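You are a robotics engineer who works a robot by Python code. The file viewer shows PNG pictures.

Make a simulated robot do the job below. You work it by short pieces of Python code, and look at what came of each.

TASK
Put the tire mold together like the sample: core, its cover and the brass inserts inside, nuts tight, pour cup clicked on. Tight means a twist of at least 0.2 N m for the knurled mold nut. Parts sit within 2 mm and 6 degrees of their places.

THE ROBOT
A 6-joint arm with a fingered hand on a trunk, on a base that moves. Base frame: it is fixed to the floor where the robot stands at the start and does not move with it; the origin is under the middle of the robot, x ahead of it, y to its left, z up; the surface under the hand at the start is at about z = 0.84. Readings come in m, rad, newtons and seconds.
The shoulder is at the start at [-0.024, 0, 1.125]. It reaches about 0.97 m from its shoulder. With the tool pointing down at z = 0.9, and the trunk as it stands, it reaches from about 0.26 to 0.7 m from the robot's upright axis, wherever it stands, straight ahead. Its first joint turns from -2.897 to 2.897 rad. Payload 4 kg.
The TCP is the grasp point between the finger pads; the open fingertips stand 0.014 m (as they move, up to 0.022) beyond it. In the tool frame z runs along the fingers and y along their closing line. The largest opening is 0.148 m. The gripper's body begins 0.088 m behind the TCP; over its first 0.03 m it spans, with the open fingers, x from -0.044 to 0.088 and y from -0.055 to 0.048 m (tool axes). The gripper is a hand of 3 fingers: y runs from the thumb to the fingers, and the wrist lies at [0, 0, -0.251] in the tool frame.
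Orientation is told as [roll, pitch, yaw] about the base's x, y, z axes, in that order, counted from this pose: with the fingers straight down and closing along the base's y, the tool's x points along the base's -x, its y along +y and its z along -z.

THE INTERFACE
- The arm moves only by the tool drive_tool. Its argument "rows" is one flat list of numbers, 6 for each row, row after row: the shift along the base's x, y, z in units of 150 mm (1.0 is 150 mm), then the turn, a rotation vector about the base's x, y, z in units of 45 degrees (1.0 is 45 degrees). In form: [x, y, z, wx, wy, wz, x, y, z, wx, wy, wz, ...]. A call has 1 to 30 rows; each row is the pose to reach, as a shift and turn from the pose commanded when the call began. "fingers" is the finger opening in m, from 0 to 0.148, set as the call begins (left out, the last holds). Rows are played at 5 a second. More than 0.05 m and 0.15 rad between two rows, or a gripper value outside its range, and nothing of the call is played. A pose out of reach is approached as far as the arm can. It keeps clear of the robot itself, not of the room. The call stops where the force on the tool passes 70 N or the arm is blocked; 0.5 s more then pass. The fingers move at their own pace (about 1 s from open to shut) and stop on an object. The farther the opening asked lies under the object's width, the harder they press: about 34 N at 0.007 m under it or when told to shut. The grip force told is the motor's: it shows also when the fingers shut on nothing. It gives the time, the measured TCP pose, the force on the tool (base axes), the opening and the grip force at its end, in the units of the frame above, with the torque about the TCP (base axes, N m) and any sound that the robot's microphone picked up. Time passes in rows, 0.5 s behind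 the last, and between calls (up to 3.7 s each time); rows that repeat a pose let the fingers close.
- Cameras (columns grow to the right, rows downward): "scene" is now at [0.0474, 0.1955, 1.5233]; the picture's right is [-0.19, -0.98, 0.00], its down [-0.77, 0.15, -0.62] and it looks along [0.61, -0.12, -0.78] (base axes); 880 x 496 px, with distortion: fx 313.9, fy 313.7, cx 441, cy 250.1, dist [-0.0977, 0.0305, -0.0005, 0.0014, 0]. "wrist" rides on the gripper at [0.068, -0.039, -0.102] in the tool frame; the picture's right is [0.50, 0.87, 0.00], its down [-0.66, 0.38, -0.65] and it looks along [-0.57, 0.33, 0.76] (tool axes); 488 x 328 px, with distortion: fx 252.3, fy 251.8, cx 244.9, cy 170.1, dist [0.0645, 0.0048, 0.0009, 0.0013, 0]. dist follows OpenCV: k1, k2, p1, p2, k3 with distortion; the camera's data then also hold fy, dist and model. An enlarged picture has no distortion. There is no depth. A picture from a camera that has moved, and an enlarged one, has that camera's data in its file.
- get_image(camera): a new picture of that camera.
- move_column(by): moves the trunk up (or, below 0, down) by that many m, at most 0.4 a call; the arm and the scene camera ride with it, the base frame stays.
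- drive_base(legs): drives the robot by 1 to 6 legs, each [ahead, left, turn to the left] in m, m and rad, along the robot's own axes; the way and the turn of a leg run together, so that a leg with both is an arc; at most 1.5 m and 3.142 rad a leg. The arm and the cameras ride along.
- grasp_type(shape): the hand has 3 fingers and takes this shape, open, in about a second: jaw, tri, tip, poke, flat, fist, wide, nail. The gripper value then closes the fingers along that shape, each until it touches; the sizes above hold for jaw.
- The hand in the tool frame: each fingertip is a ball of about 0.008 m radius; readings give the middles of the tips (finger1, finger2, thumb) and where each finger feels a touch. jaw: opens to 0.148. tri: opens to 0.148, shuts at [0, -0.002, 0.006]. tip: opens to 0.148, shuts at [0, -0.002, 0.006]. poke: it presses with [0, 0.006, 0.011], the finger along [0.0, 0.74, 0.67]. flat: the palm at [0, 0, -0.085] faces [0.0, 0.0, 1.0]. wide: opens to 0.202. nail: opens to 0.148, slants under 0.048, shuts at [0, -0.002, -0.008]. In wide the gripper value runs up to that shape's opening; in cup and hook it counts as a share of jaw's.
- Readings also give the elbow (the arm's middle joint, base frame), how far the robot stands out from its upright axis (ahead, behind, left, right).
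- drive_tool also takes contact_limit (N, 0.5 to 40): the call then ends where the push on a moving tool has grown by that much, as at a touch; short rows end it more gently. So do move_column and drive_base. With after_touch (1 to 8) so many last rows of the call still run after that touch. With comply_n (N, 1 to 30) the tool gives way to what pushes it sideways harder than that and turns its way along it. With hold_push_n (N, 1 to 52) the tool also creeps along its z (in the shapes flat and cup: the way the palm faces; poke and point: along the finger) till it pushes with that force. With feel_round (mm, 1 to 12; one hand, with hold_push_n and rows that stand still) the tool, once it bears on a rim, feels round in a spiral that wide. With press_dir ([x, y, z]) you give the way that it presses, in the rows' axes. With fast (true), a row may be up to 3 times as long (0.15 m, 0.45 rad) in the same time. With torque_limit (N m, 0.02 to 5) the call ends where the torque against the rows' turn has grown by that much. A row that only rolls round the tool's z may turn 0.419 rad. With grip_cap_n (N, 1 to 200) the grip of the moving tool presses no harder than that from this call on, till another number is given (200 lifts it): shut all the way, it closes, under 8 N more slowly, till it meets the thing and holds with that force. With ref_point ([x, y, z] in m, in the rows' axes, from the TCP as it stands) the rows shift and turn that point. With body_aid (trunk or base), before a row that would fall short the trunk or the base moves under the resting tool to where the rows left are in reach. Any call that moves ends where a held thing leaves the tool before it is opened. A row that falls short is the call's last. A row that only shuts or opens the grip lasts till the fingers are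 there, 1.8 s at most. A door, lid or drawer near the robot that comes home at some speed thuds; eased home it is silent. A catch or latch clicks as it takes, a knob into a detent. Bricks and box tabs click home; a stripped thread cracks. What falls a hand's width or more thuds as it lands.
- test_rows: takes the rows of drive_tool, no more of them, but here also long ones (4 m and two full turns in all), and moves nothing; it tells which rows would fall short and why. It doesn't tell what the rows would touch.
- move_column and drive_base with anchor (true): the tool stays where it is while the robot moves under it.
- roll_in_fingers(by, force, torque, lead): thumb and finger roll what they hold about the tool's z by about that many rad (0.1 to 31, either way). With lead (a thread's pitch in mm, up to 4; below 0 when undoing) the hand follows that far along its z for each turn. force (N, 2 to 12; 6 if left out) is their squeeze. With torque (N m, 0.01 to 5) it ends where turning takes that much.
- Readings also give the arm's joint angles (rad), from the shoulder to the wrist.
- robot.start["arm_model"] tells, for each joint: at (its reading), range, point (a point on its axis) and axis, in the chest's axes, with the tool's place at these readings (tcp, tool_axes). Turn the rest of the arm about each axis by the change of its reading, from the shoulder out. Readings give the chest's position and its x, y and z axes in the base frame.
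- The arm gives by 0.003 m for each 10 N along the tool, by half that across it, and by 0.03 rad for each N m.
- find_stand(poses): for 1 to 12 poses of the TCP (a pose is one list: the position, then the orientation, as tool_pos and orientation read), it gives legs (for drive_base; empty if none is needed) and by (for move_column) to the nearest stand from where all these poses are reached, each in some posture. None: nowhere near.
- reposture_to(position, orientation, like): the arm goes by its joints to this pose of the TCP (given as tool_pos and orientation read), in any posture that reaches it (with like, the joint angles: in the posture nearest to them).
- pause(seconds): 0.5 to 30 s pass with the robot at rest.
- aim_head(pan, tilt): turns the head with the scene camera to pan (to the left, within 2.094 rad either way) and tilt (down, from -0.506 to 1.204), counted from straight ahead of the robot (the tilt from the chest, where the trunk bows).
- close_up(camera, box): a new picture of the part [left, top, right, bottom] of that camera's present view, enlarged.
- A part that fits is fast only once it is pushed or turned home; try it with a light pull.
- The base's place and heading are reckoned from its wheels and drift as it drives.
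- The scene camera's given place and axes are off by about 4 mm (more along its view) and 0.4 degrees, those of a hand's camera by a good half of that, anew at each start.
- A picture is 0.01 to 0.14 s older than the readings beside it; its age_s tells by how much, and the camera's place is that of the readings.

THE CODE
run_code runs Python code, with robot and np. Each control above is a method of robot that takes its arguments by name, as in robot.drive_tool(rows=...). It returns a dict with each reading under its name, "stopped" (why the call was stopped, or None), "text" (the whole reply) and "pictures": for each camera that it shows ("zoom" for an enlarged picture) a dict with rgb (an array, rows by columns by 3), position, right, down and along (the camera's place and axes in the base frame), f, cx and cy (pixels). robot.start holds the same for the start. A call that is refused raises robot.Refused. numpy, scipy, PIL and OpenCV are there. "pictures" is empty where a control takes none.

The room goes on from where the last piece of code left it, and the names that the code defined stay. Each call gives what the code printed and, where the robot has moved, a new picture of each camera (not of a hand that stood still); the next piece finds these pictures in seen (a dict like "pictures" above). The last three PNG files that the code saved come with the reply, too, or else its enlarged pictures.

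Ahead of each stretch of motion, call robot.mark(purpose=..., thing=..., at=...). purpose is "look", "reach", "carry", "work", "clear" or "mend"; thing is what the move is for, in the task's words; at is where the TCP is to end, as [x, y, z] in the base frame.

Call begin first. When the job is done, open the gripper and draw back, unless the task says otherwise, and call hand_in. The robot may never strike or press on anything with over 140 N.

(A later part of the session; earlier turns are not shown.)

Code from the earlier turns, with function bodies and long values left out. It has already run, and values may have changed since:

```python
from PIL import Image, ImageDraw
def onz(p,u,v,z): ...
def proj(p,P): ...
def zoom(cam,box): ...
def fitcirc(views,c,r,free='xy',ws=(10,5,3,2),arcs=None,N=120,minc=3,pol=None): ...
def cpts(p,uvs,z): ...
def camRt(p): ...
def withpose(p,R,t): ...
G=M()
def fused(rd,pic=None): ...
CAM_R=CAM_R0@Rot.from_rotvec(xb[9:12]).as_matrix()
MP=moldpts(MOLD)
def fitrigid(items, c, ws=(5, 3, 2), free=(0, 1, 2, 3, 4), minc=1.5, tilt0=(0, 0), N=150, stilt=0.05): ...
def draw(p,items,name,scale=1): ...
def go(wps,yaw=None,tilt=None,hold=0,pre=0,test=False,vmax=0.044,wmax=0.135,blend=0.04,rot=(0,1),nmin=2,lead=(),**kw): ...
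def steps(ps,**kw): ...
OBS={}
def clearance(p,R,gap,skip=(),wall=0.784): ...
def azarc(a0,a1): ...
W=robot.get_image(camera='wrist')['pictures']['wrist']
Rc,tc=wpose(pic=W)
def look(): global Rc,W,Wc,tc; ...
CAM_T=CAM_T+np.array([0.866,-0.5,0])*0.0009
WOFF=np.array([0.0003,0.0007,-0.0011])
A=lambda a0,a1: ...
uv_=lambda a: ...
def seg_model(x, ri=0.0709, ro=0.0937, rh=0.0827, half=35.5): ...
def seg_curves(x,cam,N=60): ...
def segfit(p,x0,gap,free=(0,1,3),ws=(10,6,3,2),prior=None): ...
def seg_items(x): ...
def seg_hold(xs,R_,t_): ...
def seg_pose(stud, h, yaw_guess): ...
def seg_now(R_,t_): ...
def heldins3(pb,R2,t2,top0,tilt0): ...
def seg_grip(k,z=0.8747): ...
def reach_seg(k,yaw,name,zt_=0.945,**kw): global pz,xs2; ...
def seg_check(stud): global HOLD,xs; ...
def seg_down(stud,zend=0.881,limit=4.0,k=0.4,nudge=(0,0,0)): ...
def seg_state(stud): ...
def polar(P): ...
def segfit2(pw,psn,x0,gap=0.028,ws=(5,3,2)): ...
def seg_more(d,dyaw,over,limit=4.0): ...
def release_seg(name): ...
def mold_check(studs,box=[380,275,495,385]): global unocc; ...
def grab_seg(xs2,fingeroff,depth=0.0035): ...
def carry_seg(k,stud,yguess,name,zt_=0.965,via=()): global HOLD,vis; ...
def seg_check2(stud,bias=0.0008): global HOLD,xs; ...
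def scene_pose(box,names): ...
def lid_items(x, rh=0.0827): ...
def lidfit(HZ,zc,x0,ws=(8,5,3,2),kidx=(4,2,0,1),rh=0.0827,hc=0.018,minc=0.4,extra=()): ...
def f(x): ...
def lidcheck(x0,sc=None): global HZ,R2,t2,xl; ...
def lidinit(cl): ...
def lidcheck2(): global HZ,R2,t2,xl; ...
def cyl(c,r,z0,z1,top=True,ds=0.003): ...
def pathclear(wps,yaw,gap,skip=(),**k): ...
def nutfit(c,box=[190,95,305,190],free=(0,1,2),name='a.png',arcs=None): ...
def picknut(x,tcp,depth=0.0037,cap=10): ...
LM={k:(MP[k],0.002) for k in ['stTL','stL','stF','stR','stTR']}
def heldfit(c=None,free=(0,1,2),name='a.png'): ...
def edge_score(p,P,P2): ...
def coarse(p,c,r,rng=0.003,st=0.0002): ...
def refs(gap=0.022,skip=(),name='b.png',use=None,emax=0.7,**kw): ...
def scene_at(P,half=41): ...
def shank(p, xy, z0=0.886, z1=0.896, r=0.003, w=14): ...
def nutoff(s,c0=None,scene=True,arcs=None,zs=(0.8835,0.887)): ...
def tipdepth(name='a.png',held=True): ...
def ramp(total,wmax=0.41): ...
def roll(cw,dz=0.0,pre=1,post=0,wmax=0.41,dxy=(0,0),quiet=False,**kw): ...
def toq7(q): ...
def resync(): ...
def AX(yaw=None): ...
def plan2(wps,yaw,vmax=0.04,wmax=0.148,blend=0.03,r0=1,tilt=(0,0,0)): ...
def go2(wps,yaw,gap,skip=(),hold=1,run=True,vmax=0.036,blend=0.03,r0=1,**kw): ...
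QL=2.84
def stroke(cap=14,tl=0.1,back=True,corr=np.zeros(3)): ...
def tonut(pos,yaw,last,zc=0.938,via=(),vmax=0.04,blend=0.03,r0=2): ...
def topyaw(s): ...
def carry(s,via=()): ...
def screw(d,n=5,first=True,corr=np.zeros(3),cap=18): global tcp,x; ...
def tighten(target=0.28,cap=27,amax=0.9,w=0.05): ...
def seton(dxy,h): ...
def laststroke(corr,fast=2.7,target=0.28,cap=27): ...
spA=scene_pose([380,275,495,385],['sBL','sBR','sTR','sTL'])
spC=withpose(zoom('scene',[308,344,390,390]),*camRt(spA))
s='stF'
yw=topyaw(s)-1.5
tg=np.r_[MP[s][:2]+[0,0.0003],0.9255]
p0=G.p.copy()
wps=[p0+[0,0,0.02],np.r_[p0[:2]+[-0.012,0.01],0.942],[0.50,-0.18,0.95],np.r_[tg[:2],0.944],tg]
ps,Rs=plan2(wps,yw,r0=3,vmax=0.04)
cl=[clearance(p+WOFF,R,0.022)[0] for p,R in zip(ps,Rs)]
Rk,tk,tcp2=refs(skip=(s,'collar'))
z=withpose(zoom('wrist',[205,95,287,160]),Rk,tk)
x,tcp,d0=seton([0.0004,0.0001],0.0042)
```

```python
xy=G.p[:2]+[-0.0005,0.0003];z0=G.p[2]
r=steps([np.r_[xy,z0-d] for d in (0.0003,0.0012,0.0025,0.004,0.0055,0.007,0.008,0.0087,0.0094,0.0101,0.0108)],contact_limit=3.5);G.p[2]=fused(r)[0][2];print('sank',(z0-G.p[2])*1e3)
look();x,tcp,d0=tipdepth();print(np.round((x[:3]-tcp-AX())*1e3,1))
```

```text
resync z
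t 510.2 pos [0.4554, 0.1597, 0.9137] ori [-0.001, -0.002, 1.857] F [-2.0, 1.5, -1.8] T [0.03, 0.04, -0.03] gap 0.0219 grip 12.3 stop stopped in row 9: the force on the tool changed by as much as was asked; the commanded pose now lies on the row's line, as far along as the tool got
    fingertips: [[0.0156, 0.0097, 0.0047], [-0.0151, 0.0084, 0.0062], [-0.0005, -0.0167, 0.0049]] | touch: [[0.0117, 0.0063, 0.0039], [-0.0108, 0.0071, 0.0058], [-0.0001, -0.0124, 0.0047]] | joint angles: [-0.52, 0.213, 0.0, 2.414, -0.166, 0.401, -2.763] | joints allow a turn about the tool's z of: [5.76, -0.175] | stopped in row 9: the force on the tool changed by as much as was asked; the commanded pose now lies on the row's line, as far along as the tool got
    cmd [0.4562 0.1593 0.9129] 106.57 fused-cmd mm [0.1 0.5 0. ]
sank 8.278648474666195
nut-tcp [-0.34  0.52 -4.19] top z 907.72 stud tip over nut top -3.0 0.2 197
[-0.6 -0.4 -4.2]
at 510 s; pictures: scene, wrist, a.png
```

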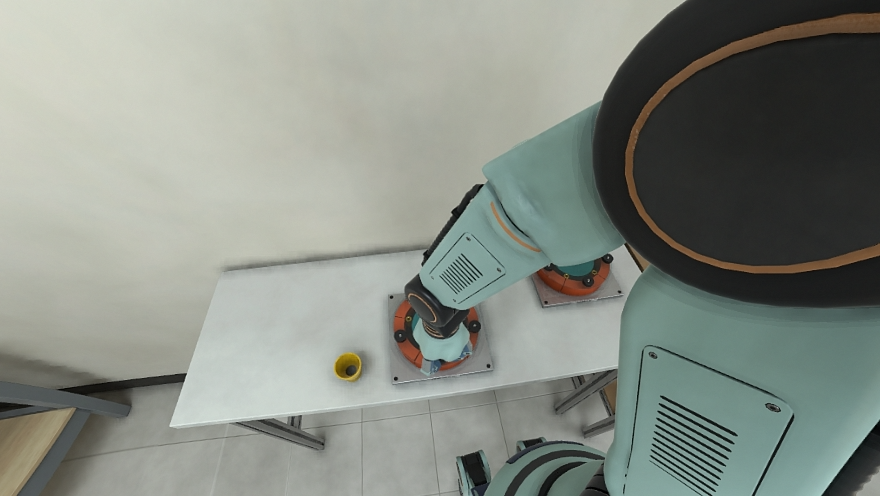

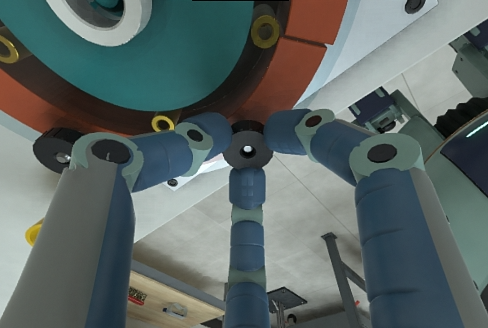

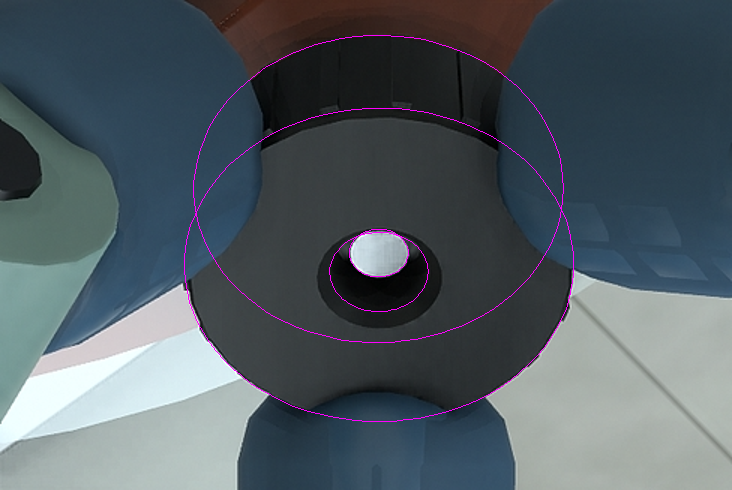

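```python
rows=[]
for a in ramp(toq7(QL)): rows+=[0,0,0,0,0,float(-a/np.radians(45))]
t_=robot.test_rows(rows=rows)['text'];print(t_)
assert 'every row is in reach' in t_
robot.mark(purpose='work',thing='knurled mold nut',at=[float(G.p[0]),float(G.p[1]),0.908])
r,d=screw(d0,n=4,cap=15)
if not r['stopped'] and d>0.0004:
    r=laststroke(G.corr,fast=3.5)
    look();x,tcp,d2=tipdepth();print(np.round((x[:3]-tcp-AX())*1e3,1))
```

```text
every row is in reach
fingertips at the last pose, as now bent (base frame): [[0.465, 0.142, 0.908], [0.439, 0.16, 0.907], [0.466, 0.173, 0.908]]
t 513.5 (+3.3) turned 5.60 yaw -214.5 q7 2.845 pos [0.4555, 0.1598, 0.9122] F [0.0, 0.3, 0.1] T [0.06, 0.01, 0.02] gap 0.0209 grip 14.9 stop None
nut-tcp [ 0.01  0.79 -4.02] top z 906.74 stud tip over nut top -2.1 0.2 195
    off axis [ 0.3 -0.1 -0.8]
t 517.9 (+4.4) turned -5.69 yaw 111.3 q7 -2.829 pos [0.4562, 0.1593, 0.9125] F [-0.7, 0.6, -0.5] T [0.01, 0.0, -0.01] gap 0.0337 grip 0.1 stop None
t 522.6 (+4.7) turned 5.67 yaw -213.5 q7 2.834 pos [0.456, 0.16, 0.9111] F [-0.3, 0.7, 0.4] T [-0.01, 0.01, 0.0] gap 0.0195 grip 10.4 stop None
nut-tcp [-0.76  0.23 -3.91] top z 905.56 stud tip over nut top -1.2 0.16 196
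    off axis [-0.4 -0.6 -0.7]
t 527.1 (+4.5) turned -5.67 yaw 111.6 q7 -2.84 pos [0.456, 0.1595, 0.9106] F [0.5, -0.9, 1.5] T [0.02, -0.01, -0.02] gap 0.0346 grip 0.0 stop None
t 531.7 (+4.6) turned 5.68 yaw -213.9 q7 2.827 pos [0.4568, 0.1584, 0.9101] F [2.1, 0.8, -0.2] T [0.02, 0.04, 0.02] gap 0.0212 grip 14.8 stop None
nut-tcp [-0.89  0.7  -2.92] top z 905.4 stud tip over nut top -0.3 0.14 191
    off axis [-0.5 -0.2  0.3]
t 536.1 (+4.4) turned -5.67 yaw 110.8 q7 -2.826 pos [0.4553, 0.1577, 0.9097] F [0.0, 0.4, 0.5] T [0.01, 0.01, 0.03] gap 0.0345 grip 0.0 stop None
t 540.4 (+4.3) turned 5.67 yaw -213.8 q7 2.833 pos [0.4558, 0.1579, 0.9089] F [1.3, 1.0, 0.6] T [0.02, 0.0, 0.0] gap 0.0206 grip 10.7 stop None
nut-tcp [-1.08  1.03 -3.87] top z 903.61 stud tip over nut top 0.9 0.47 162
    off axis [-0.7  0.2 -0.7]
t 544.9 (+4.5) turned -5.67 yaw 111.2 q7 -2.833 pos [0.4554, 0.1579, 0.9091] F [-0.5, 0.3, -1.0] T [0.02, -0.01, -0.01] gap 0.0335 grip 0.2 stop None
turned 4.18 of 4.91
t 551.7 pos [0.4552, 0.1594, 0.9065] ori [-0.005, 0.005, -2.236] F [-0.3, -0.4, 0.5] T [0.04, 0.0, 0.28] gap 0.0202 grip 27.5 stop stopped in row 21: the torque grew by the amount asked; the commanded pose is now the measured one
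    fingertips: [[0.0146, 0.007, 0.0052], [-0.0128, 0.0082, 0.0045], [-0.0007, -0.0155, 0.0056]] | touch: [[0.0115, 0.006, 0.0046], [-0.0109, 0.0073, 0.004], [0.0004, -0.0117, 0.0049]] | joint angles: [-0.518, 0.229, 0.0, 2.419, -0.161, 0.38, 1.326] | joints allow a turn about the tool's z of: [1.571, -4.363] | stopped in row 21: the torque grew by the amount asked; the commanded pose is now the measured one
nut-tcp [-0.24 -0.28 -2.52] top z 903.0 stud tip over nut top 1.3 0.45 171
[ 0.7 -0.  -2.5]
at 552 s; pictures: scene, wrist, a.png
```

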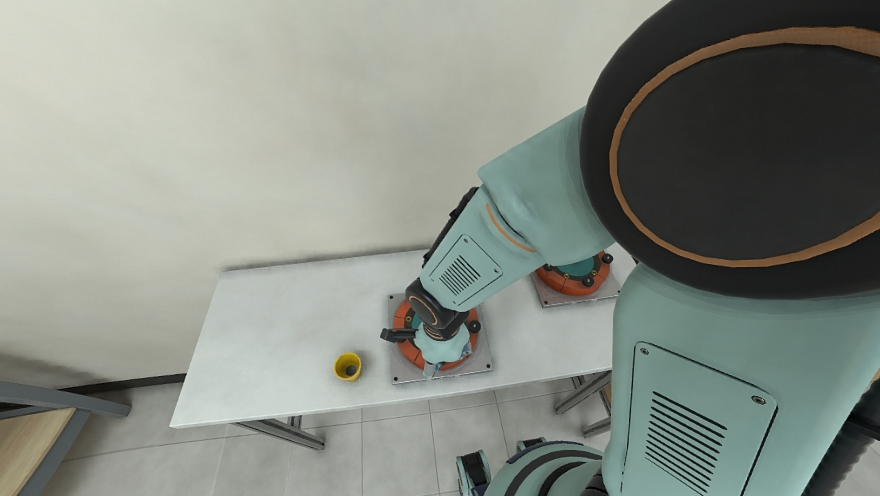

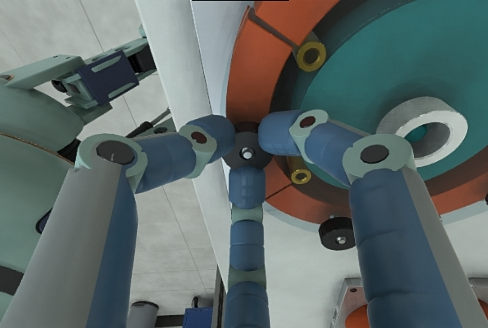

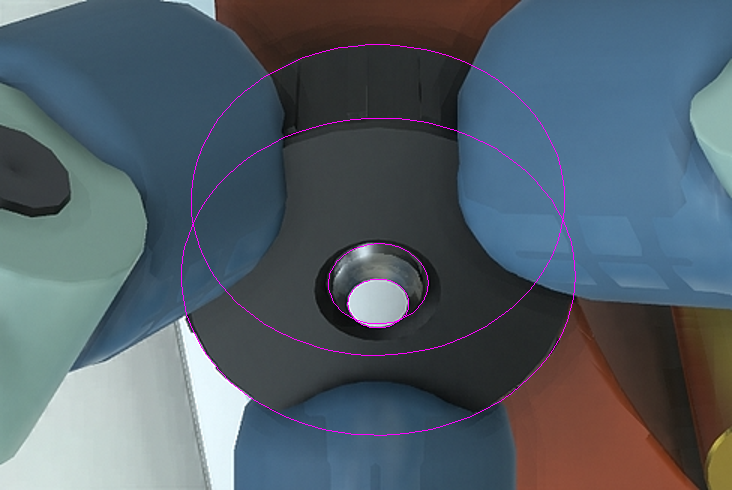

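```python
OBS['nF']=cyl(MP['stF'],0.0133,0.8905,0.9025)
cf=fitcirc(spC,[0.4806,0.3491,0.8833],0.0264,'xyr',ws=(8,4,2));print(cf)
CUP=cf[0][:3].copy()
robot.mark(purpose='clear',thing='knurled mold nut',at=[float(G.p[0]),float(G.p[1]),0.935])
steps([G.p],fingers=0.036);resync()
tg=np.r_[CUP[:2]-[0,0.0003],0.906];p0=G.p.copy()
wps=[np.r_[p0[:2],0.94],np.r_[tg[:2],0.936],tg]
ps,Rs=plan2(wps,-150,vmax=0.034,r0=2);cl=[clearance(p+WOFF,R,0.06,('nF',))[0] for p,R in zip(ps,Rs)];assert min(cl[1:])[0]>0.003,cl
robot.mark(purpose='reach',thing='pour cup',at=[float(tg[0]),float(tg[1]),0.858])
r=go2(wps,-150,0.06,skip=('nF',),vmax=0.034,r0=2,fingers=0.06);look()
z=withpose(zoom('wrist',[165,60,330,200]),Rc,tc);draw(z,[('circ',CUP,0.0264),('circ',np.r_[CUP[:2],0.8402],0.019)],'a.png',2)
```

```text
(array([0.4801, 0.3488, 0.8833, 0.0264]), 0.4512751780738147, 62)
t 553.0 pos [0.4551, 0.1594, 0.9065] ori [-0.006, 0.003, -2.242] F [-0.6, -0.5, 0.7] T [-0.01, -0.01, -0.01] gap 0.0342 grip 0.1 stop None
    mean force: [0.06, 0.01, 0.24] | fingertips: [[0.0219, 0.013, 0.0057], [-0.0215, 0.0132, 0.0063], [0.0006, -0.0257, 0.006]] | joint angles: [-0.518, 0.229, 0.0, 2.419, -0.162, 0.382, 1.335] | joints allow a turn about the tool's z of: [1.571, -4.363]
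    cmd [0.4554 0.1589 0.9073] -128.11 fused-cmd mm [-0.4  0.4 -0.7]
resync [0.455  0.1593 0.9067] -128.46862999137304 [0.0056 0.0023 0.    ]
10 [(7, 'lid'), (26, 'lid'), (19, 'studs'), (20, 'nL'), (24, 'nL'), (39, 'lid'), (37, 'cup'), (31, 'cup'), (16, 'cup'), (11, 'cup')]
t 555.3 pos [0.4792, 0.3489, 0.9076] ori [0.002, -0.004, -2.623] F [1.1, -0.3, 0.5] T [-0.01, -0.01, -0.01] gap 0.0581 grip 0.0 stop None
    fingertips: [[0.0326, 0.0186, 0.0055], [-0.0329, 0.019, 0.0063], [0.0, -0.037, 0.0063]] | joint angles: [-0.859, 0.49, 0.0, 1.95, -0.173, 0.627, 2.046] | joints allow a turn about the tool's z of: [0.873, -5.061]
    cmd [0.4801 0.3485 0.906 ] -150 fused-cmd mm [-0.8  0.2  1.3]
at 555 s; pictures: scene, wrist, a.png
```

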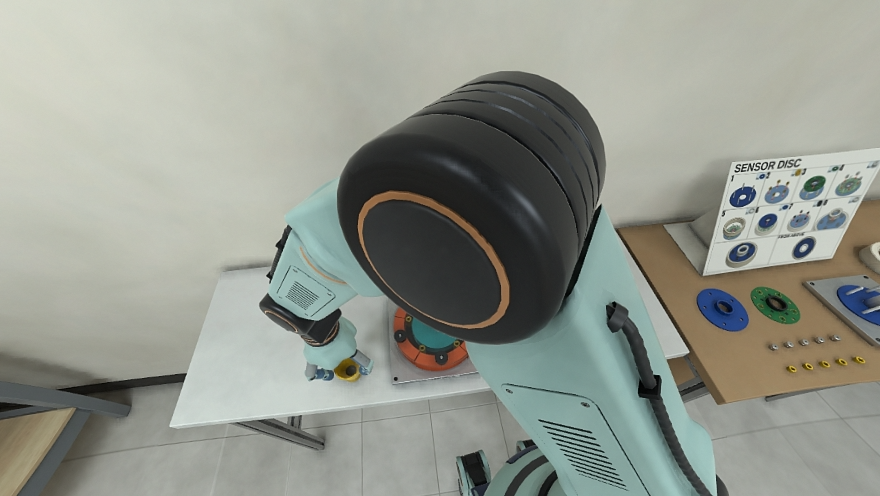

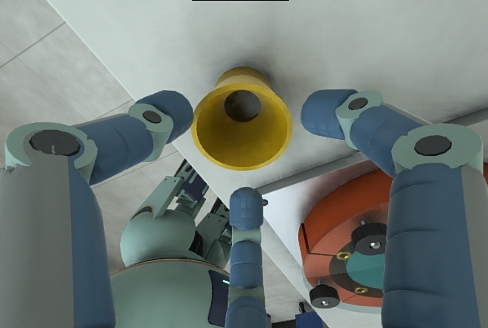

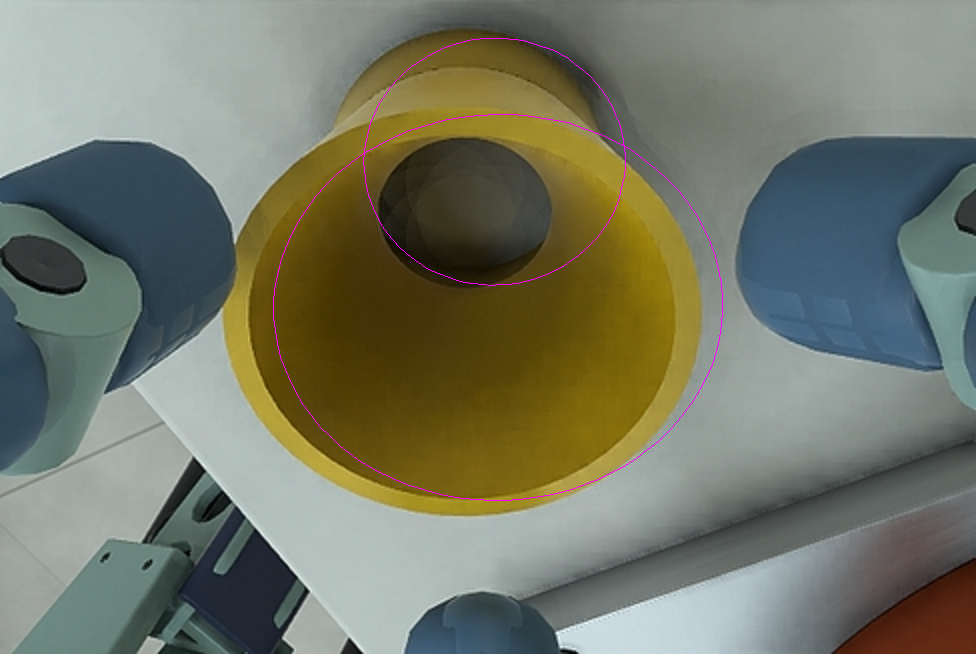

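```python
tcp=tc-Rc@CAM_R.T@CAM_T
pts=[(224,300),(701,300),(465,516),(465,108),(300,155),(630,155),(300,455),(630,455)]
c1,r1=cpts(z,[(u/2,v/2) for u,v in pts],0.8845);print(c1,r1)
xo=fitcirc(z,c1,r1,'xyr',ws=(4,3,2));print('outer',xo)
xi=fitcirc(z,xo[0][:3],xo[0][3]-0.003,'xyr',ws=(5,3,2));print('inner',xi)
xb=fitcirc(z,np.r_[xo[0][:2],0.8402],0.0195,'xyr',ws=(8,4,2),arcs=[azarc(-70,70)]);print('bottom',xb)
# scene
for zz in (0.8833,0.8845,0.886):
    c2,r2=cpts(spC,[(289,760-497),(571,700-497),(455,591-497),(400,874-497),(330,650-497),(530,810-497),(540,625-497),(320,840-497)],zz)
    xs=fitcirc(spC,c2,r2,'xyr',ws=(4,2));xw=fitcirc(z,np.r_[onz(z,*proj(z,xo[0][:3])[0],zz)],xo[0][3],'xyr',ws=(4,2));print(zz,'scene',xs[0],xs[1:],'wrist',xw[0])
xsb=fitcirc(spC,np.r_[xs[0][:2],0.8402],0.0195,'xyr',ws=(10,4,2),arcs=[[(170,290)]]);print('scene bottom',xsb)
draw(z,[('circ',x_[0][:3],x_[0][3]) for x_ in(xo,xi,xb)],'a.png',2)
draw(spC,[('circ',x_[0][:3],x_[0][3]) for x_ in(xs,xsb)],'b.png',1)
print(tcp)
```

```text
[0.4767 0.3509 0.8845] 0.02792475425086986
outer (array([0.4763, 0.3508, 0.8845, 0.0279]), 0.11791697013617058, 114)
inner (array([0.4763, 0.3508, 0.8845, 0.0249]), 0.11514962254437155, 115)
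bottom (array([0.4767, 0.3519, 0.8402, 0.0194]), 0.25673495675069913, 44)
0.8833 scene [0.4786 0.3494 0.8833 0.0279] (0.10415857655431332, 120) wrist [0.4759 0.3501 0.8833 0.0282]
0.8845 scene [0.4782 0.3492 0.8845 0.0278] (0.10415857654786681, 120) wrist [0.4763 0.3508 0.8845 0.0279]
0.886 scene [0.4776 0.3488 0.886  0.0278] (0.10415857652450666, 120) wrist [0.4768 0.3516 0.886  0.0276]
scene bottom (array([0.4779, 0.3487, 0.8402, 0.0199]), 0.1523487629082082, 37)
[0.4793 0.3494 0.9059]
at 555 s; pictures: a.png, b.png
```

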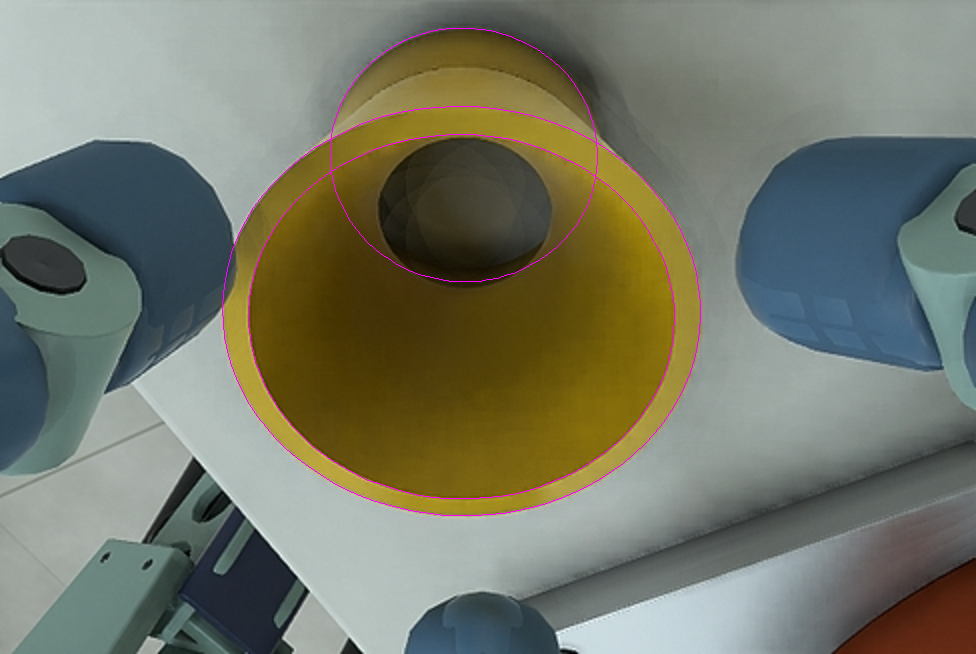

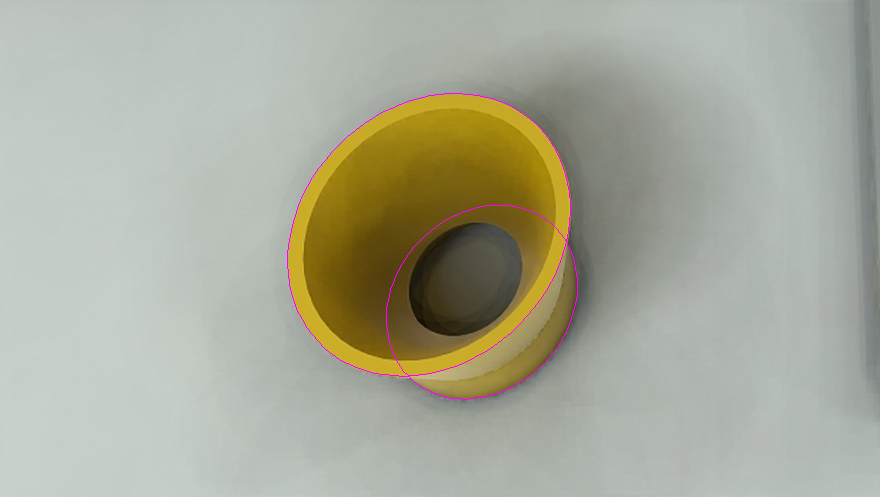

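```python
xw=fitcirc(z,np.r_[xb[0][:2],0.852],0.0196,'z',ws=(10,4,2),arcs=[azarc(-45,45)],minc=0.5);print('waist',xw)
xy=np.array([0.4781,0.3498]);p0=G.p.copy()
ps=[np.r_[p0[:2]+(xy-p0[:2])*0.6,0.905],np.r_[xy,0.902]]+[np.r_[xy,z_] for z_ in(0.897,0.892,0.887,0.882,0.877,0.872,0.867,0.863,0.8605,0.859,0.8582)]
r=steps(ps,fingers=0.069,contact_limit=3)
if not r['stopped']:
    r=steps([G.p]*3,fingers=0.0,grip_cap_n=7.9)
look();tcp=tc-Rc@CAM_R.T@CAM_T
Image.fromarray(W['rgb']).resize((976,656),Image.LANCZOS).save('a.png')
```

```text
waist (array([0.4767, 0.3519, 0.8547, 0.0196]), 0.3146319924760901, 30)
t 558.2 pos [0.4782, 0.3497, 0.8586] ori [0.002, -0.002, -2.621] F [0.7, 0.2, 0.2] T [-0.02, 0.01, 0.01] gap 0.0673 grip 0.0 stop None
    fingertips: [[0.0363, 0.0214, 0.0063], [-0.037, 0.021, 0.0057], [0.0002, -0.0418, 0.0059]] | joint angles: [-0.852, 0.592, 0.0, 1.955, -0.202, 0.522, 2.072] | joints allow a turn about the tool's z of: [0.873, -5.061]
    cmd [0.4781 0.3498 0.8582] -150 fused-cmd mm [-0.1 -0.4  0.2]
t 560.2 pos [0.4783, 0.3498, 0.8586] ori [0.002, -0.002, -2.621] F [-1.1, -0.5, 0.1] T [0.05, 0.0, -0.02] gap 0.0336 grip 5.5 stop None
    mean force: [-0.24, -0.16, 0.18] | fingertips: [[0.0215, 0.0122, 0.006], [-0.0231, 0.0136, 0.0059], [0.0005, -0.0227, 0.0064]] | touch: [[0.0178, 0.01, 0.0054], [-0.019, 0.0106, 0.004], [0.0006, -0.0179, 0.0058]] | joint angles: [-0.852, 0.592, 0.0, 1.955, -0.202, 0.522, 2.072] | joints allow a turn about the tool's z of: [0.873, -5.061]
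    cmd [0.4781 0.3498 0.8582] -150 fused-cmd mm [-0.1 -0.4  0.2]
at 560 s; pictures: scene, wrist, a.png
```

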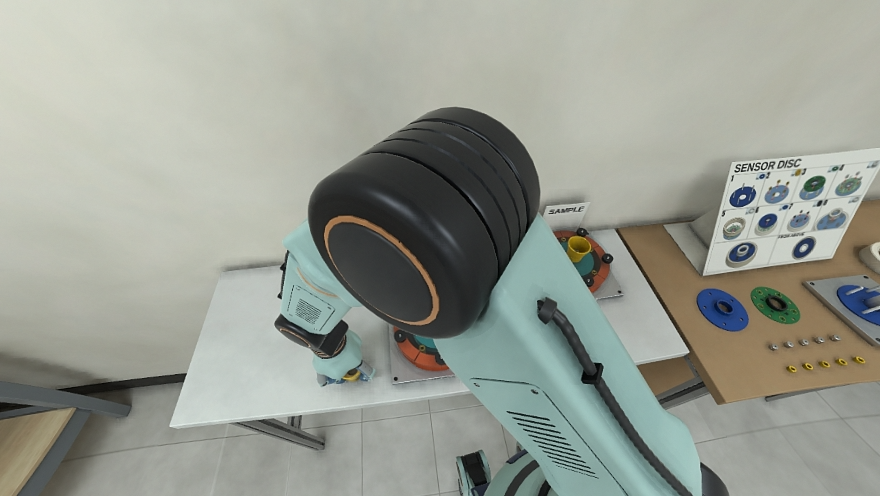

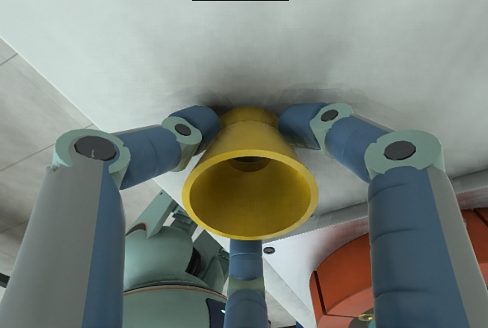

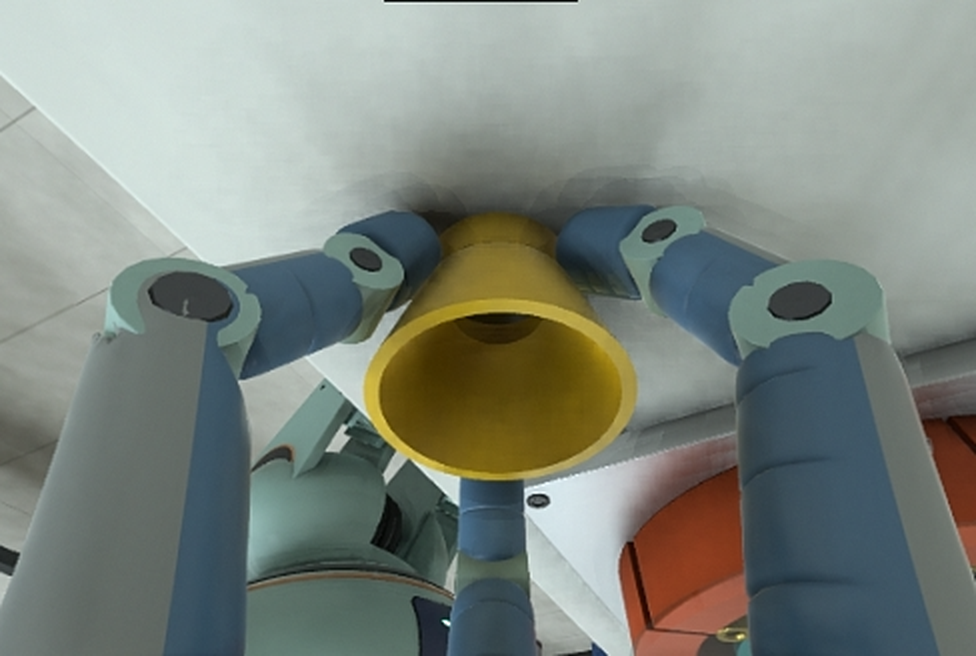

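```python
def cupfit(c=None,free=(0,1,2,3,4),name='a.png',tilt0=(0,0)):
    z=withpose(zoom('wrist',[140,100,355,245]),Rc,tc);tcp=tc-Rc@CAM_R.T@CAM_T
    c=tcp+(np.array([0,0,-0.0165]) if c is None else c)
    c=coarse(z,c+[0,0,0.045],0.0278,rng=0.004,st=0.0004)-[0,0,0.045]
    x,e,n,L=fitrigid([(z,0.045,0.0278,None),(z,0.045,0.0248,None),(z,0,0.0196,azarc(-35,35)),(z,0.0143,0.0196,azarc(-35,35))],c,ws=(5,4,3,2),free=free,minc=0.8,N=200,tilt0=tilt0,stilt=0.05)
    draw(z,L,name,2);print('cup bottom-tcp',np.round((x[:3]-tcp)*1e3,2),'tilt',np.round(np.degrees(x[3:]),2),round(e,2),n);return x,tcp
x,tcp=cupfit(free=(0,1,2),name='c.png');crel=x[:3]-tcp
del OBS['cup']
COL=np.array([0.5389,0.1543,0.9025])
tg=np.r_[COL[:2]-0.5*(crel-AX())[:2],0.925];p0=G.p.copy()
wps=[p0+[0,0,0.02],np.r_[p0[:2]+[0.003,-0.01],0.942],np.r_[tg[:2],0.944],tg]
ps,Rs=plan2(wps,-150,vmax=0.032);print([round(clearance(p+WOFF,R,0.035)[0][0]*1e3) for p,R in zip(ps,Rs)])
robot.mark(purpose='carry',thing='pour cup',at=[float(tg[0]),float(tg[1]),0.907])
r=go(wps,vmax=0.032,blend=0.03,pre=1,hold=2,fingers=0.0,grip_cap_n=22)
look();x,tcp=cupfit(crel);crel=x[:3]-tcp
LM['tstF']=(MP['stF'],0.002);LM.pop('stF')
Rk,tk,tcp2=refs(gap=0.035,skip=('collar',));print('by landmarks',np.round((crel+tcp2-COL)*1e3,2))
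```

```text
cup bottom-tcp [ -0.36  -1.45 -17.02] tilt [0. 0.] 0.22 334
[48, 54, 67, 71, 51, 31, 25, 24, 26, 24, 14, 10]
t 563.3 pos [0.5383, 0.1516, 0.9271] ori [0.0, 0.001, -2.617] F [1.1, 0.2, 0.3] T [0.03, -0.01, 0.0] gap 0.033 grip 15.2 stop None
    mean force: [0.65, 0.37, -0.5] | fingertips: [[0.0216, 0.0129, 0.0062], [-0.0229, 0.0133, 0.005], [-0.0006, -0.0224, 0.0064]] | touch: [[0.0168, 0.0099, 0.0044], [-0.0188, 0.0112, 0.004], [-0.0001, -0.0163, 0.0046]] | joint angles: [-0.405, 0.293, 0.0, 2.178, -0.101, 0.552, 1.536] | joints allow a turn about the tool's z of: [1.396, -4.538]
    cmd [0.5386 0.1551 0.925 ] -150 n 15 fused-cmd mm [-0.1 -2.8  1.9]
cup bottom-tcp [ -0.32  -1.68 -16.04] tilt [-0.27  0.07] 0.2 454
sBL [-0.93 -0.01] 0.61 77 False | sBR [2.9  2.06] 0.35 22 False | ipFL [-1.16  0.03] 0.23 94 True | ipR [-1.5  -0.31] 0.42 69 False | ipT [-1.3   0.24] 0.31 106 True | ipFR [-2.05  2.31] 0.4 37 False | 
pnp d [ 1.21 -0.04  0.25 -0.11 -0.46 -0.39] res [-0.1 -0.4  0.2  0.4]
tcp by picture [540.01 152.84 925.7 ] by readings [538.79 152.88 925.46] cmd+W [538.91 155.77 923.9 ]
by landmarks [ 0.8  -3.14  7.16]
at 563 s; pictures: scene, wrist, c.png, a.png, b.png
```

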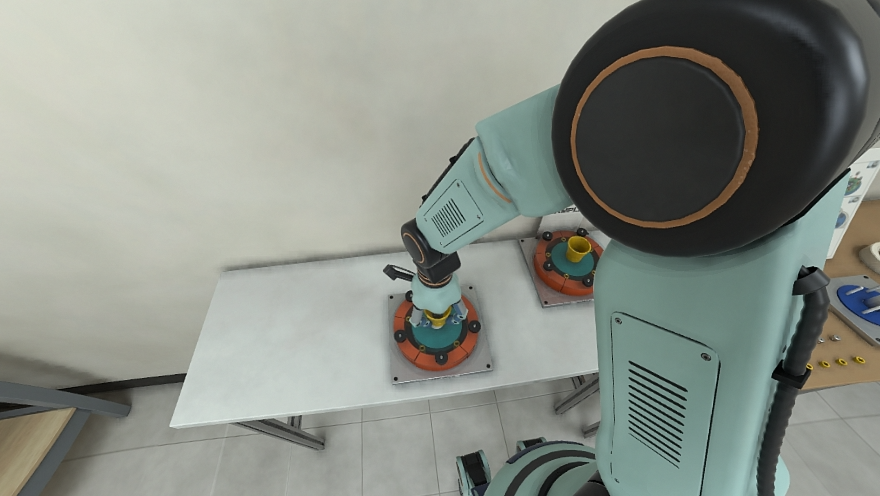

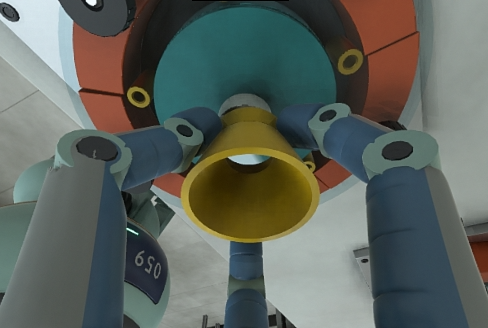

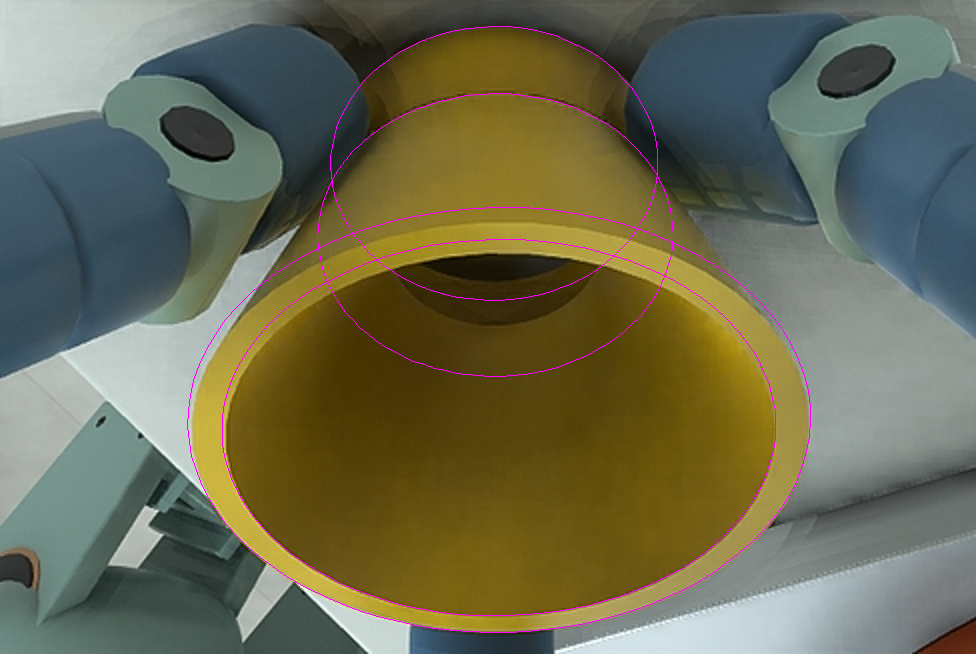

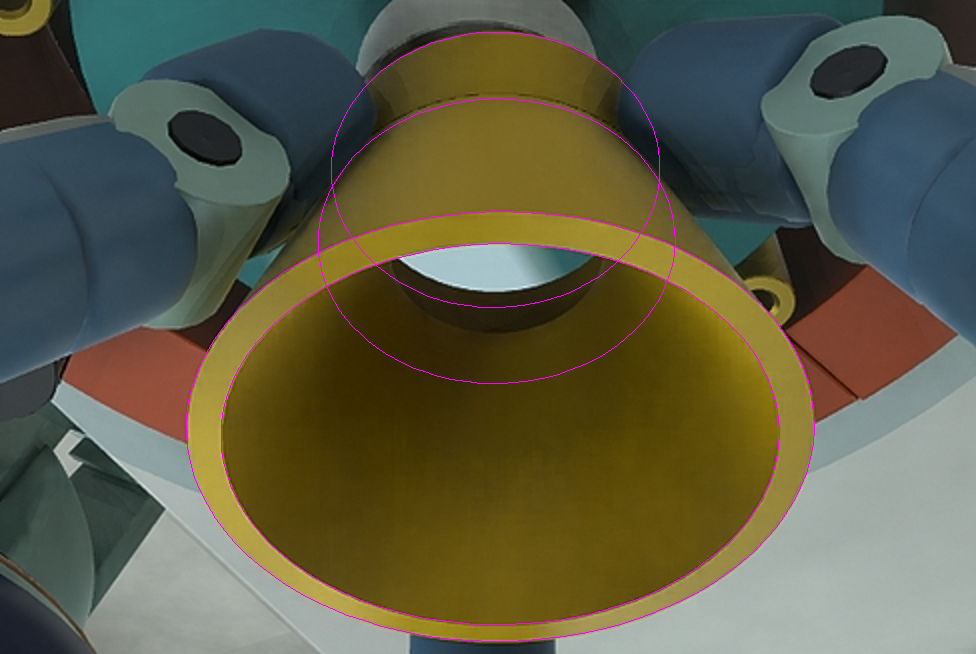

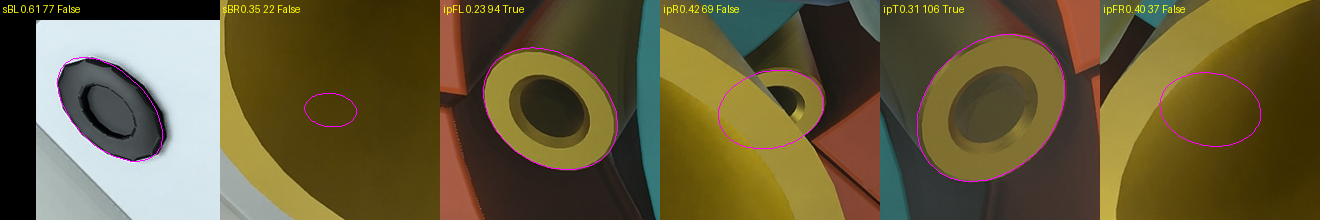

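```python
def colfit(Rk,tk,name='c.png'):
    z=withpose(zoom('wrist',[205,80,287,135]),Rk,tk)
    x,e,n,L=fitrigid([(z,-0.013,0.016,azarc(-70,70))],COL,ws=(14,8,4,2),free=(0,1),minc=0.8)
    draw(z,L+[('circ',x[:3],0.016)],name,1.5);print('collar-COL',np.round((x[:3]-COL)*1e3,2),round(e,2),n);return x[:3]
cc=colfit(Rk,tk,'b.png');off=crel+tcp2-cc;print('off',off*1e3)
r=go([G.p+[-0.0005,0.0019,-0.004]],nmin=3,hold=2)
look();x,tcp=cupfit(crel);crel=x[:3]-tcp
Rk,tk,tcp2=refs(gap=0.035,use=['ipFL','ipT','sBL'],name='d.png');print('by landmarks',np.round((crel+tcp2-COL)*1e3,2))
cc=colfit(Rk,tk);off=crel+tcp2-cc;print('off',off*1e3)
```

```text
collar-COL [-0.25 -0.55  0.  ] 0.12 60
off [ 1.0438 -2.5879  7.156 ]
t 564.4 pos [0.5384, 0.1572, 0.922] ori [0.0, -0.001, -2.617] F [0.1, 0.7, -0.6] T [-0.01, -0.02, 0.02] gap 0.0328 grip 15.8 stop None
    mean force: [-0.19, -0.06, -0.14] | fingertips: [[0.0188, 0.0123, 0.005], [-0.0227, 0.0117, 0.004], [-0.0002, -0.0208, 0.0046]] | touch: [[0.0175, 0.0097, 0.0043], [-0.0187, 0.01, 0.0042], [0.0002, -0.0181, 0.0047]] | joint angles: [-0.415, 0.305, 0.0, 2.18, -0.106, 0.538, 1.552] | joints allow a turn about the tool's z of: [1.396, -4.538]
    cmd [0.5381 0.157  0.921 ] -150 n 5 fused-cmd mm [-0.2  0.   0.8]
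cup bottom-tcp [ -0.58  -1.53 -15.04] tilt [-0.62 -0.19] 0.23 447
ipFL [-0.62  0.55] 0.26 93 True | ipT [-0.55  0.64] 0.36 108 True | sBL [-0.48  0.67] 0.67 77 False | 
pnp d [ 0.53 -0.58 -0.04 -0.19 -0.29 -0.29] res [ 0.  -0.3  0.1  0.3]
tcp by picture [538.56 156.52 920.42] by readings [538.02 157.11 920.45] cmd+W [538.41 157.67 919.9 ]
by landmarks [-0.93  0.69  2.88]
collar-COL [-0.21 -0.54  0.  ] 0.1 56
off [-0.7185  1.2274  2.8762]
at 564 s; pictures: scene, wrist, a.png, d.png, c.png
```

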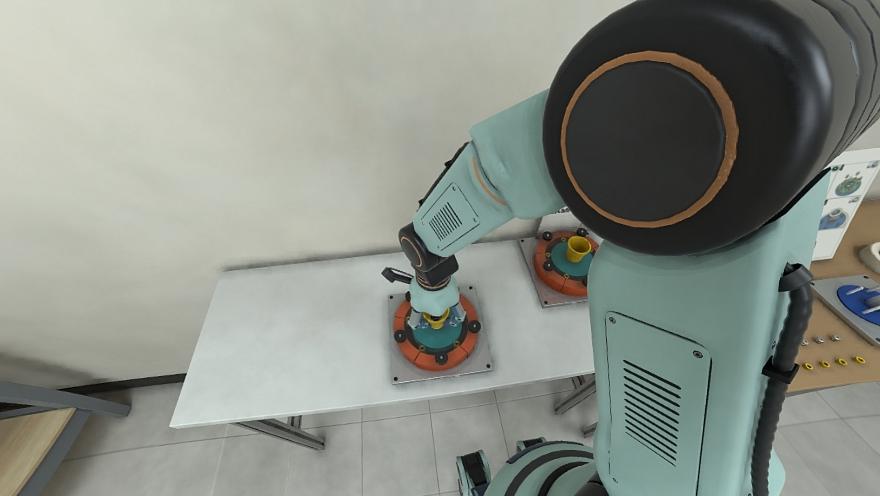

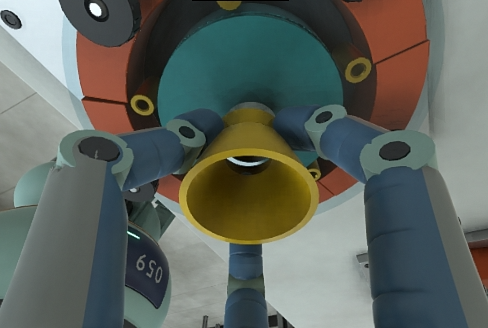

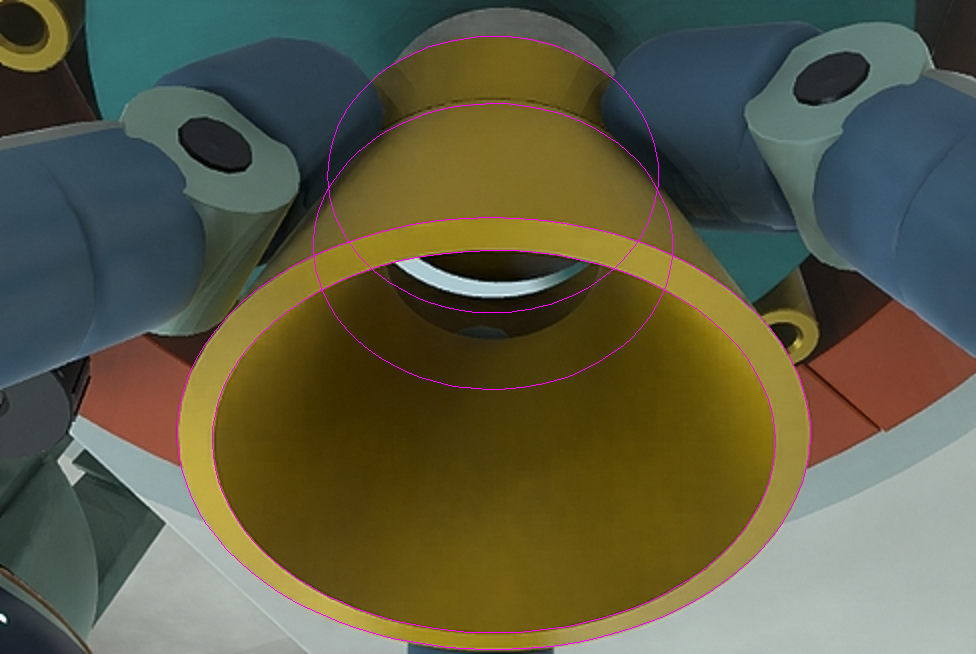

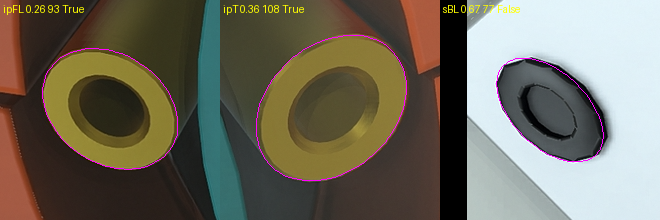

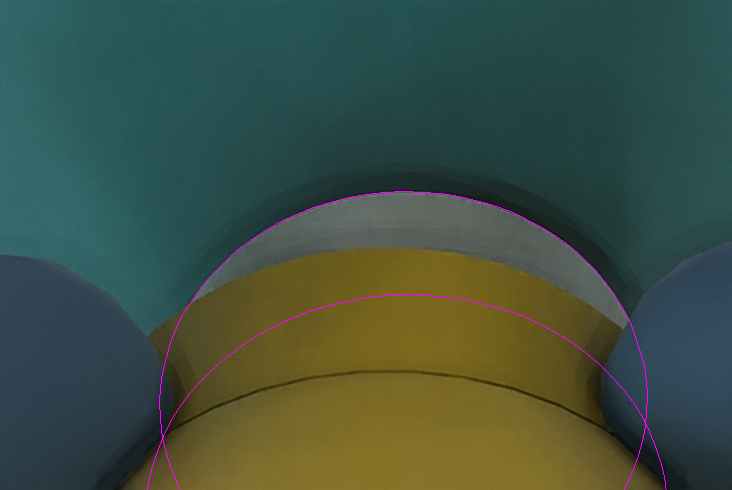

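```python
xy=G.p[:2]+[0.0007,-0.0009];z0=G.p[2]
ds=[0.0005,0.0013,0.0022,0.003,0.004,0.005,0.0062,0.0075,0.009,0.0105,0.012,0.013,0.014,0.015,0.016,0.017]
r=steps([np.r_[xy,z0-d] for d in ds],contact_limit=5,fingers=0.0,grip_cap_n=12);G.p[2]=fused(r)[0][2];print('sank',(z0-G.p[2])*1e3)
look();x,tcp=cupfit(crel);crel=x[:3]-tcp
Rk,tk,tcp2=refs(gap=0.035,use=['ipFL','ipT','ipL'],name='d.png');print('by landmarks',np.round((crel+tcp2-COL)*1e3,2))
```

```text
resync z
t 566.8 pos [0.5382, 0.1565, 0.9162] ori [0.0, 0.001, -2.617] F [-1.4, 0.9, 5.9] T [0.07, -0.04, -0.02] gap 0.0308 grip 8.4 stop stopped in row 9: the force on the tool changed by as much as was asked; the commanded pose now lies on the row's line, as far along as the tool got
    fingertips: [[0.0178, 0.0123, 0.0045], [-0.021, 0.0115, 0.0056], [-0.0004, -0.0186, 0.0044]] | joint angles: [-0.412, 0.319, 0.0, 2.18, -0.106, 0.524, 1.548] | joints allow a turn about the tool's z of: [1.396, -4.538] | stopped in row 9: the force on the tool changed by as much as was asked; the commanded pose now lies on the row's line, as far along as the tool got
    cmd [0.5388 0.1561 0.9161] -150 fused-cmd mm [-0.7  0.4  0. ]
sank 4.878662520500288
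cup bottom-tcp [ -0.5   -2.07 -13.22] tilt [ 1.97 -0.15] 0.23 391
ipFL [-1.12  0.39] 0.25 100 True | ipT [-1.26  0.69] 0.35 110 True | ipL [-1.28  0.74] 0.39 44 False | 
pnp d [ 1.17 -0.42  0.27 -0.24 -0.58 -0.63] res [-0.1 -0.6  0.2  0.6]
tcp by picture [539.78 156.24 915.16] by readings [538.6  156.66 914.89] cmd+W [539.11 156.77 915.02]
by landmarks [ 0.38 -0.13 -0.57]
at 567 s; pictures: scene, wrist, a.png, d.png
```

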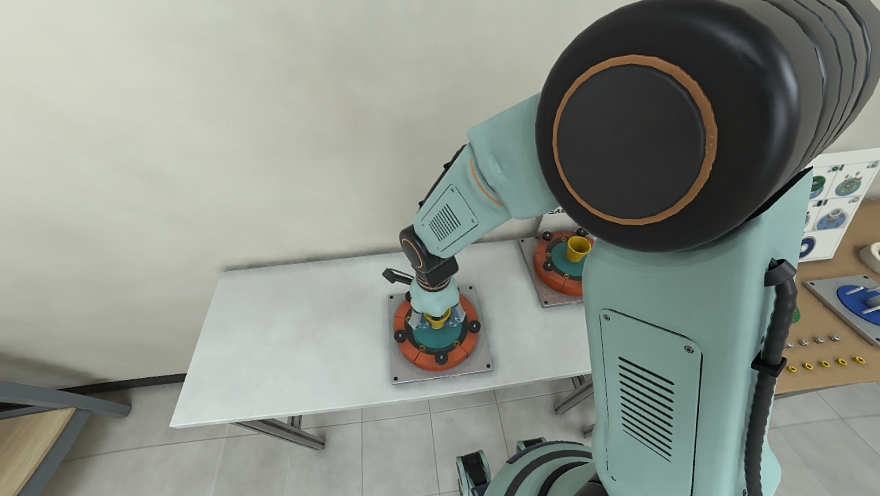

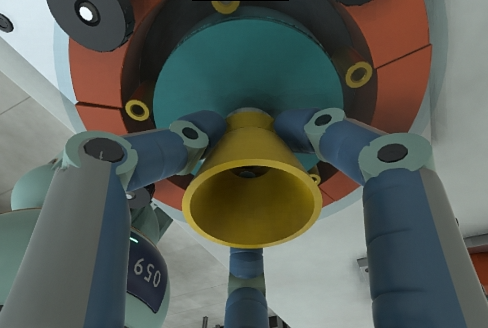

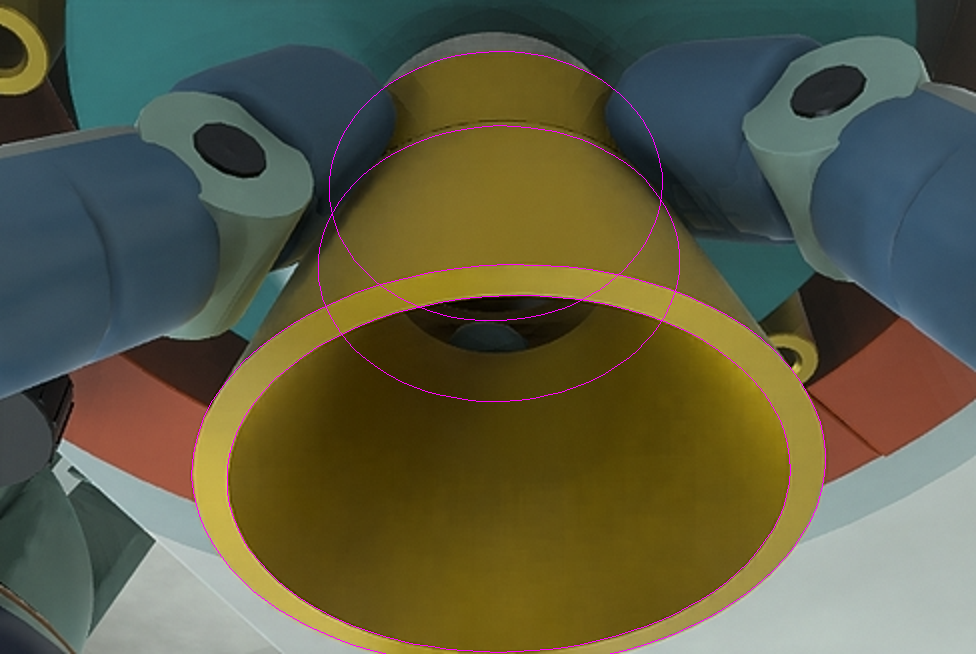

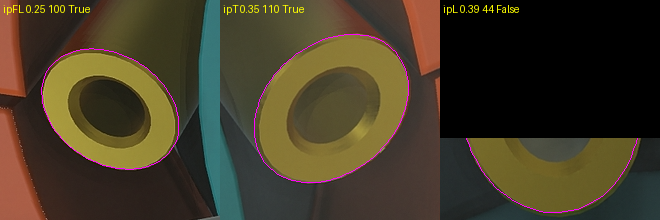

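```python
print(r['text'])
sp=withpose(zoom('scene',[397,292,479,345]),*camRt(spA))
it=[('circ',COL,0.016),('circ',COL-[0,0,0.013],0.016)]
draw(sp,it,'b.png',1.5)
z=withpose(zoom('wrist',[190,90,305,190]),Rk,tk);draw(z,[],'a.png',2)
```

```text
time: 566.8
tool_pos: [0.5382, 0.1565, 0.9162]
orientation: [0.0, 0.001, -2.617]
ft_force: [-1.4, 0.9, 5.9]
wrist_torque: [0.07, -0.04, -0.02]
finger_gap: 0.0308
grip_force: 8.4
shape: tip
fingertips: [[0.0178, 0.0123, 0.0045], [-0.021, 0.0115, 0.0056], [-0.0004, -0.0186, 0.0044]]
joint angles: [-0.412, 0.319, 0.0, 2.18, -0.106, 0.524, 1.548]
elbow: [0.3561, 0.062, 1.4446]
joints allow a turn about the tool's z of: [1.396, -4.538]
trunk travel left (down, up): [-0.275, 0.042]
robot x, y, heading: [0.1954, 0.0004, 0.005]
stands out: [0.406, 0.278, 0.347, 0.26]
chest position: [0.1418, 0.0001, 1.1299]
chest axes: [[0.9912, -0.0013, -0.1322], [0.0014, 1.0, 0.0], [0.1322, -0.0002, 0.9912]]
head pan, tilt: [-0.19, 0.897]
stopped in row 9: the force on the tool changed by as much as was asked; the commanded pose now lies on the row's line, as far along as the tool got
at 567 s; pictures: b.png, a.png
```

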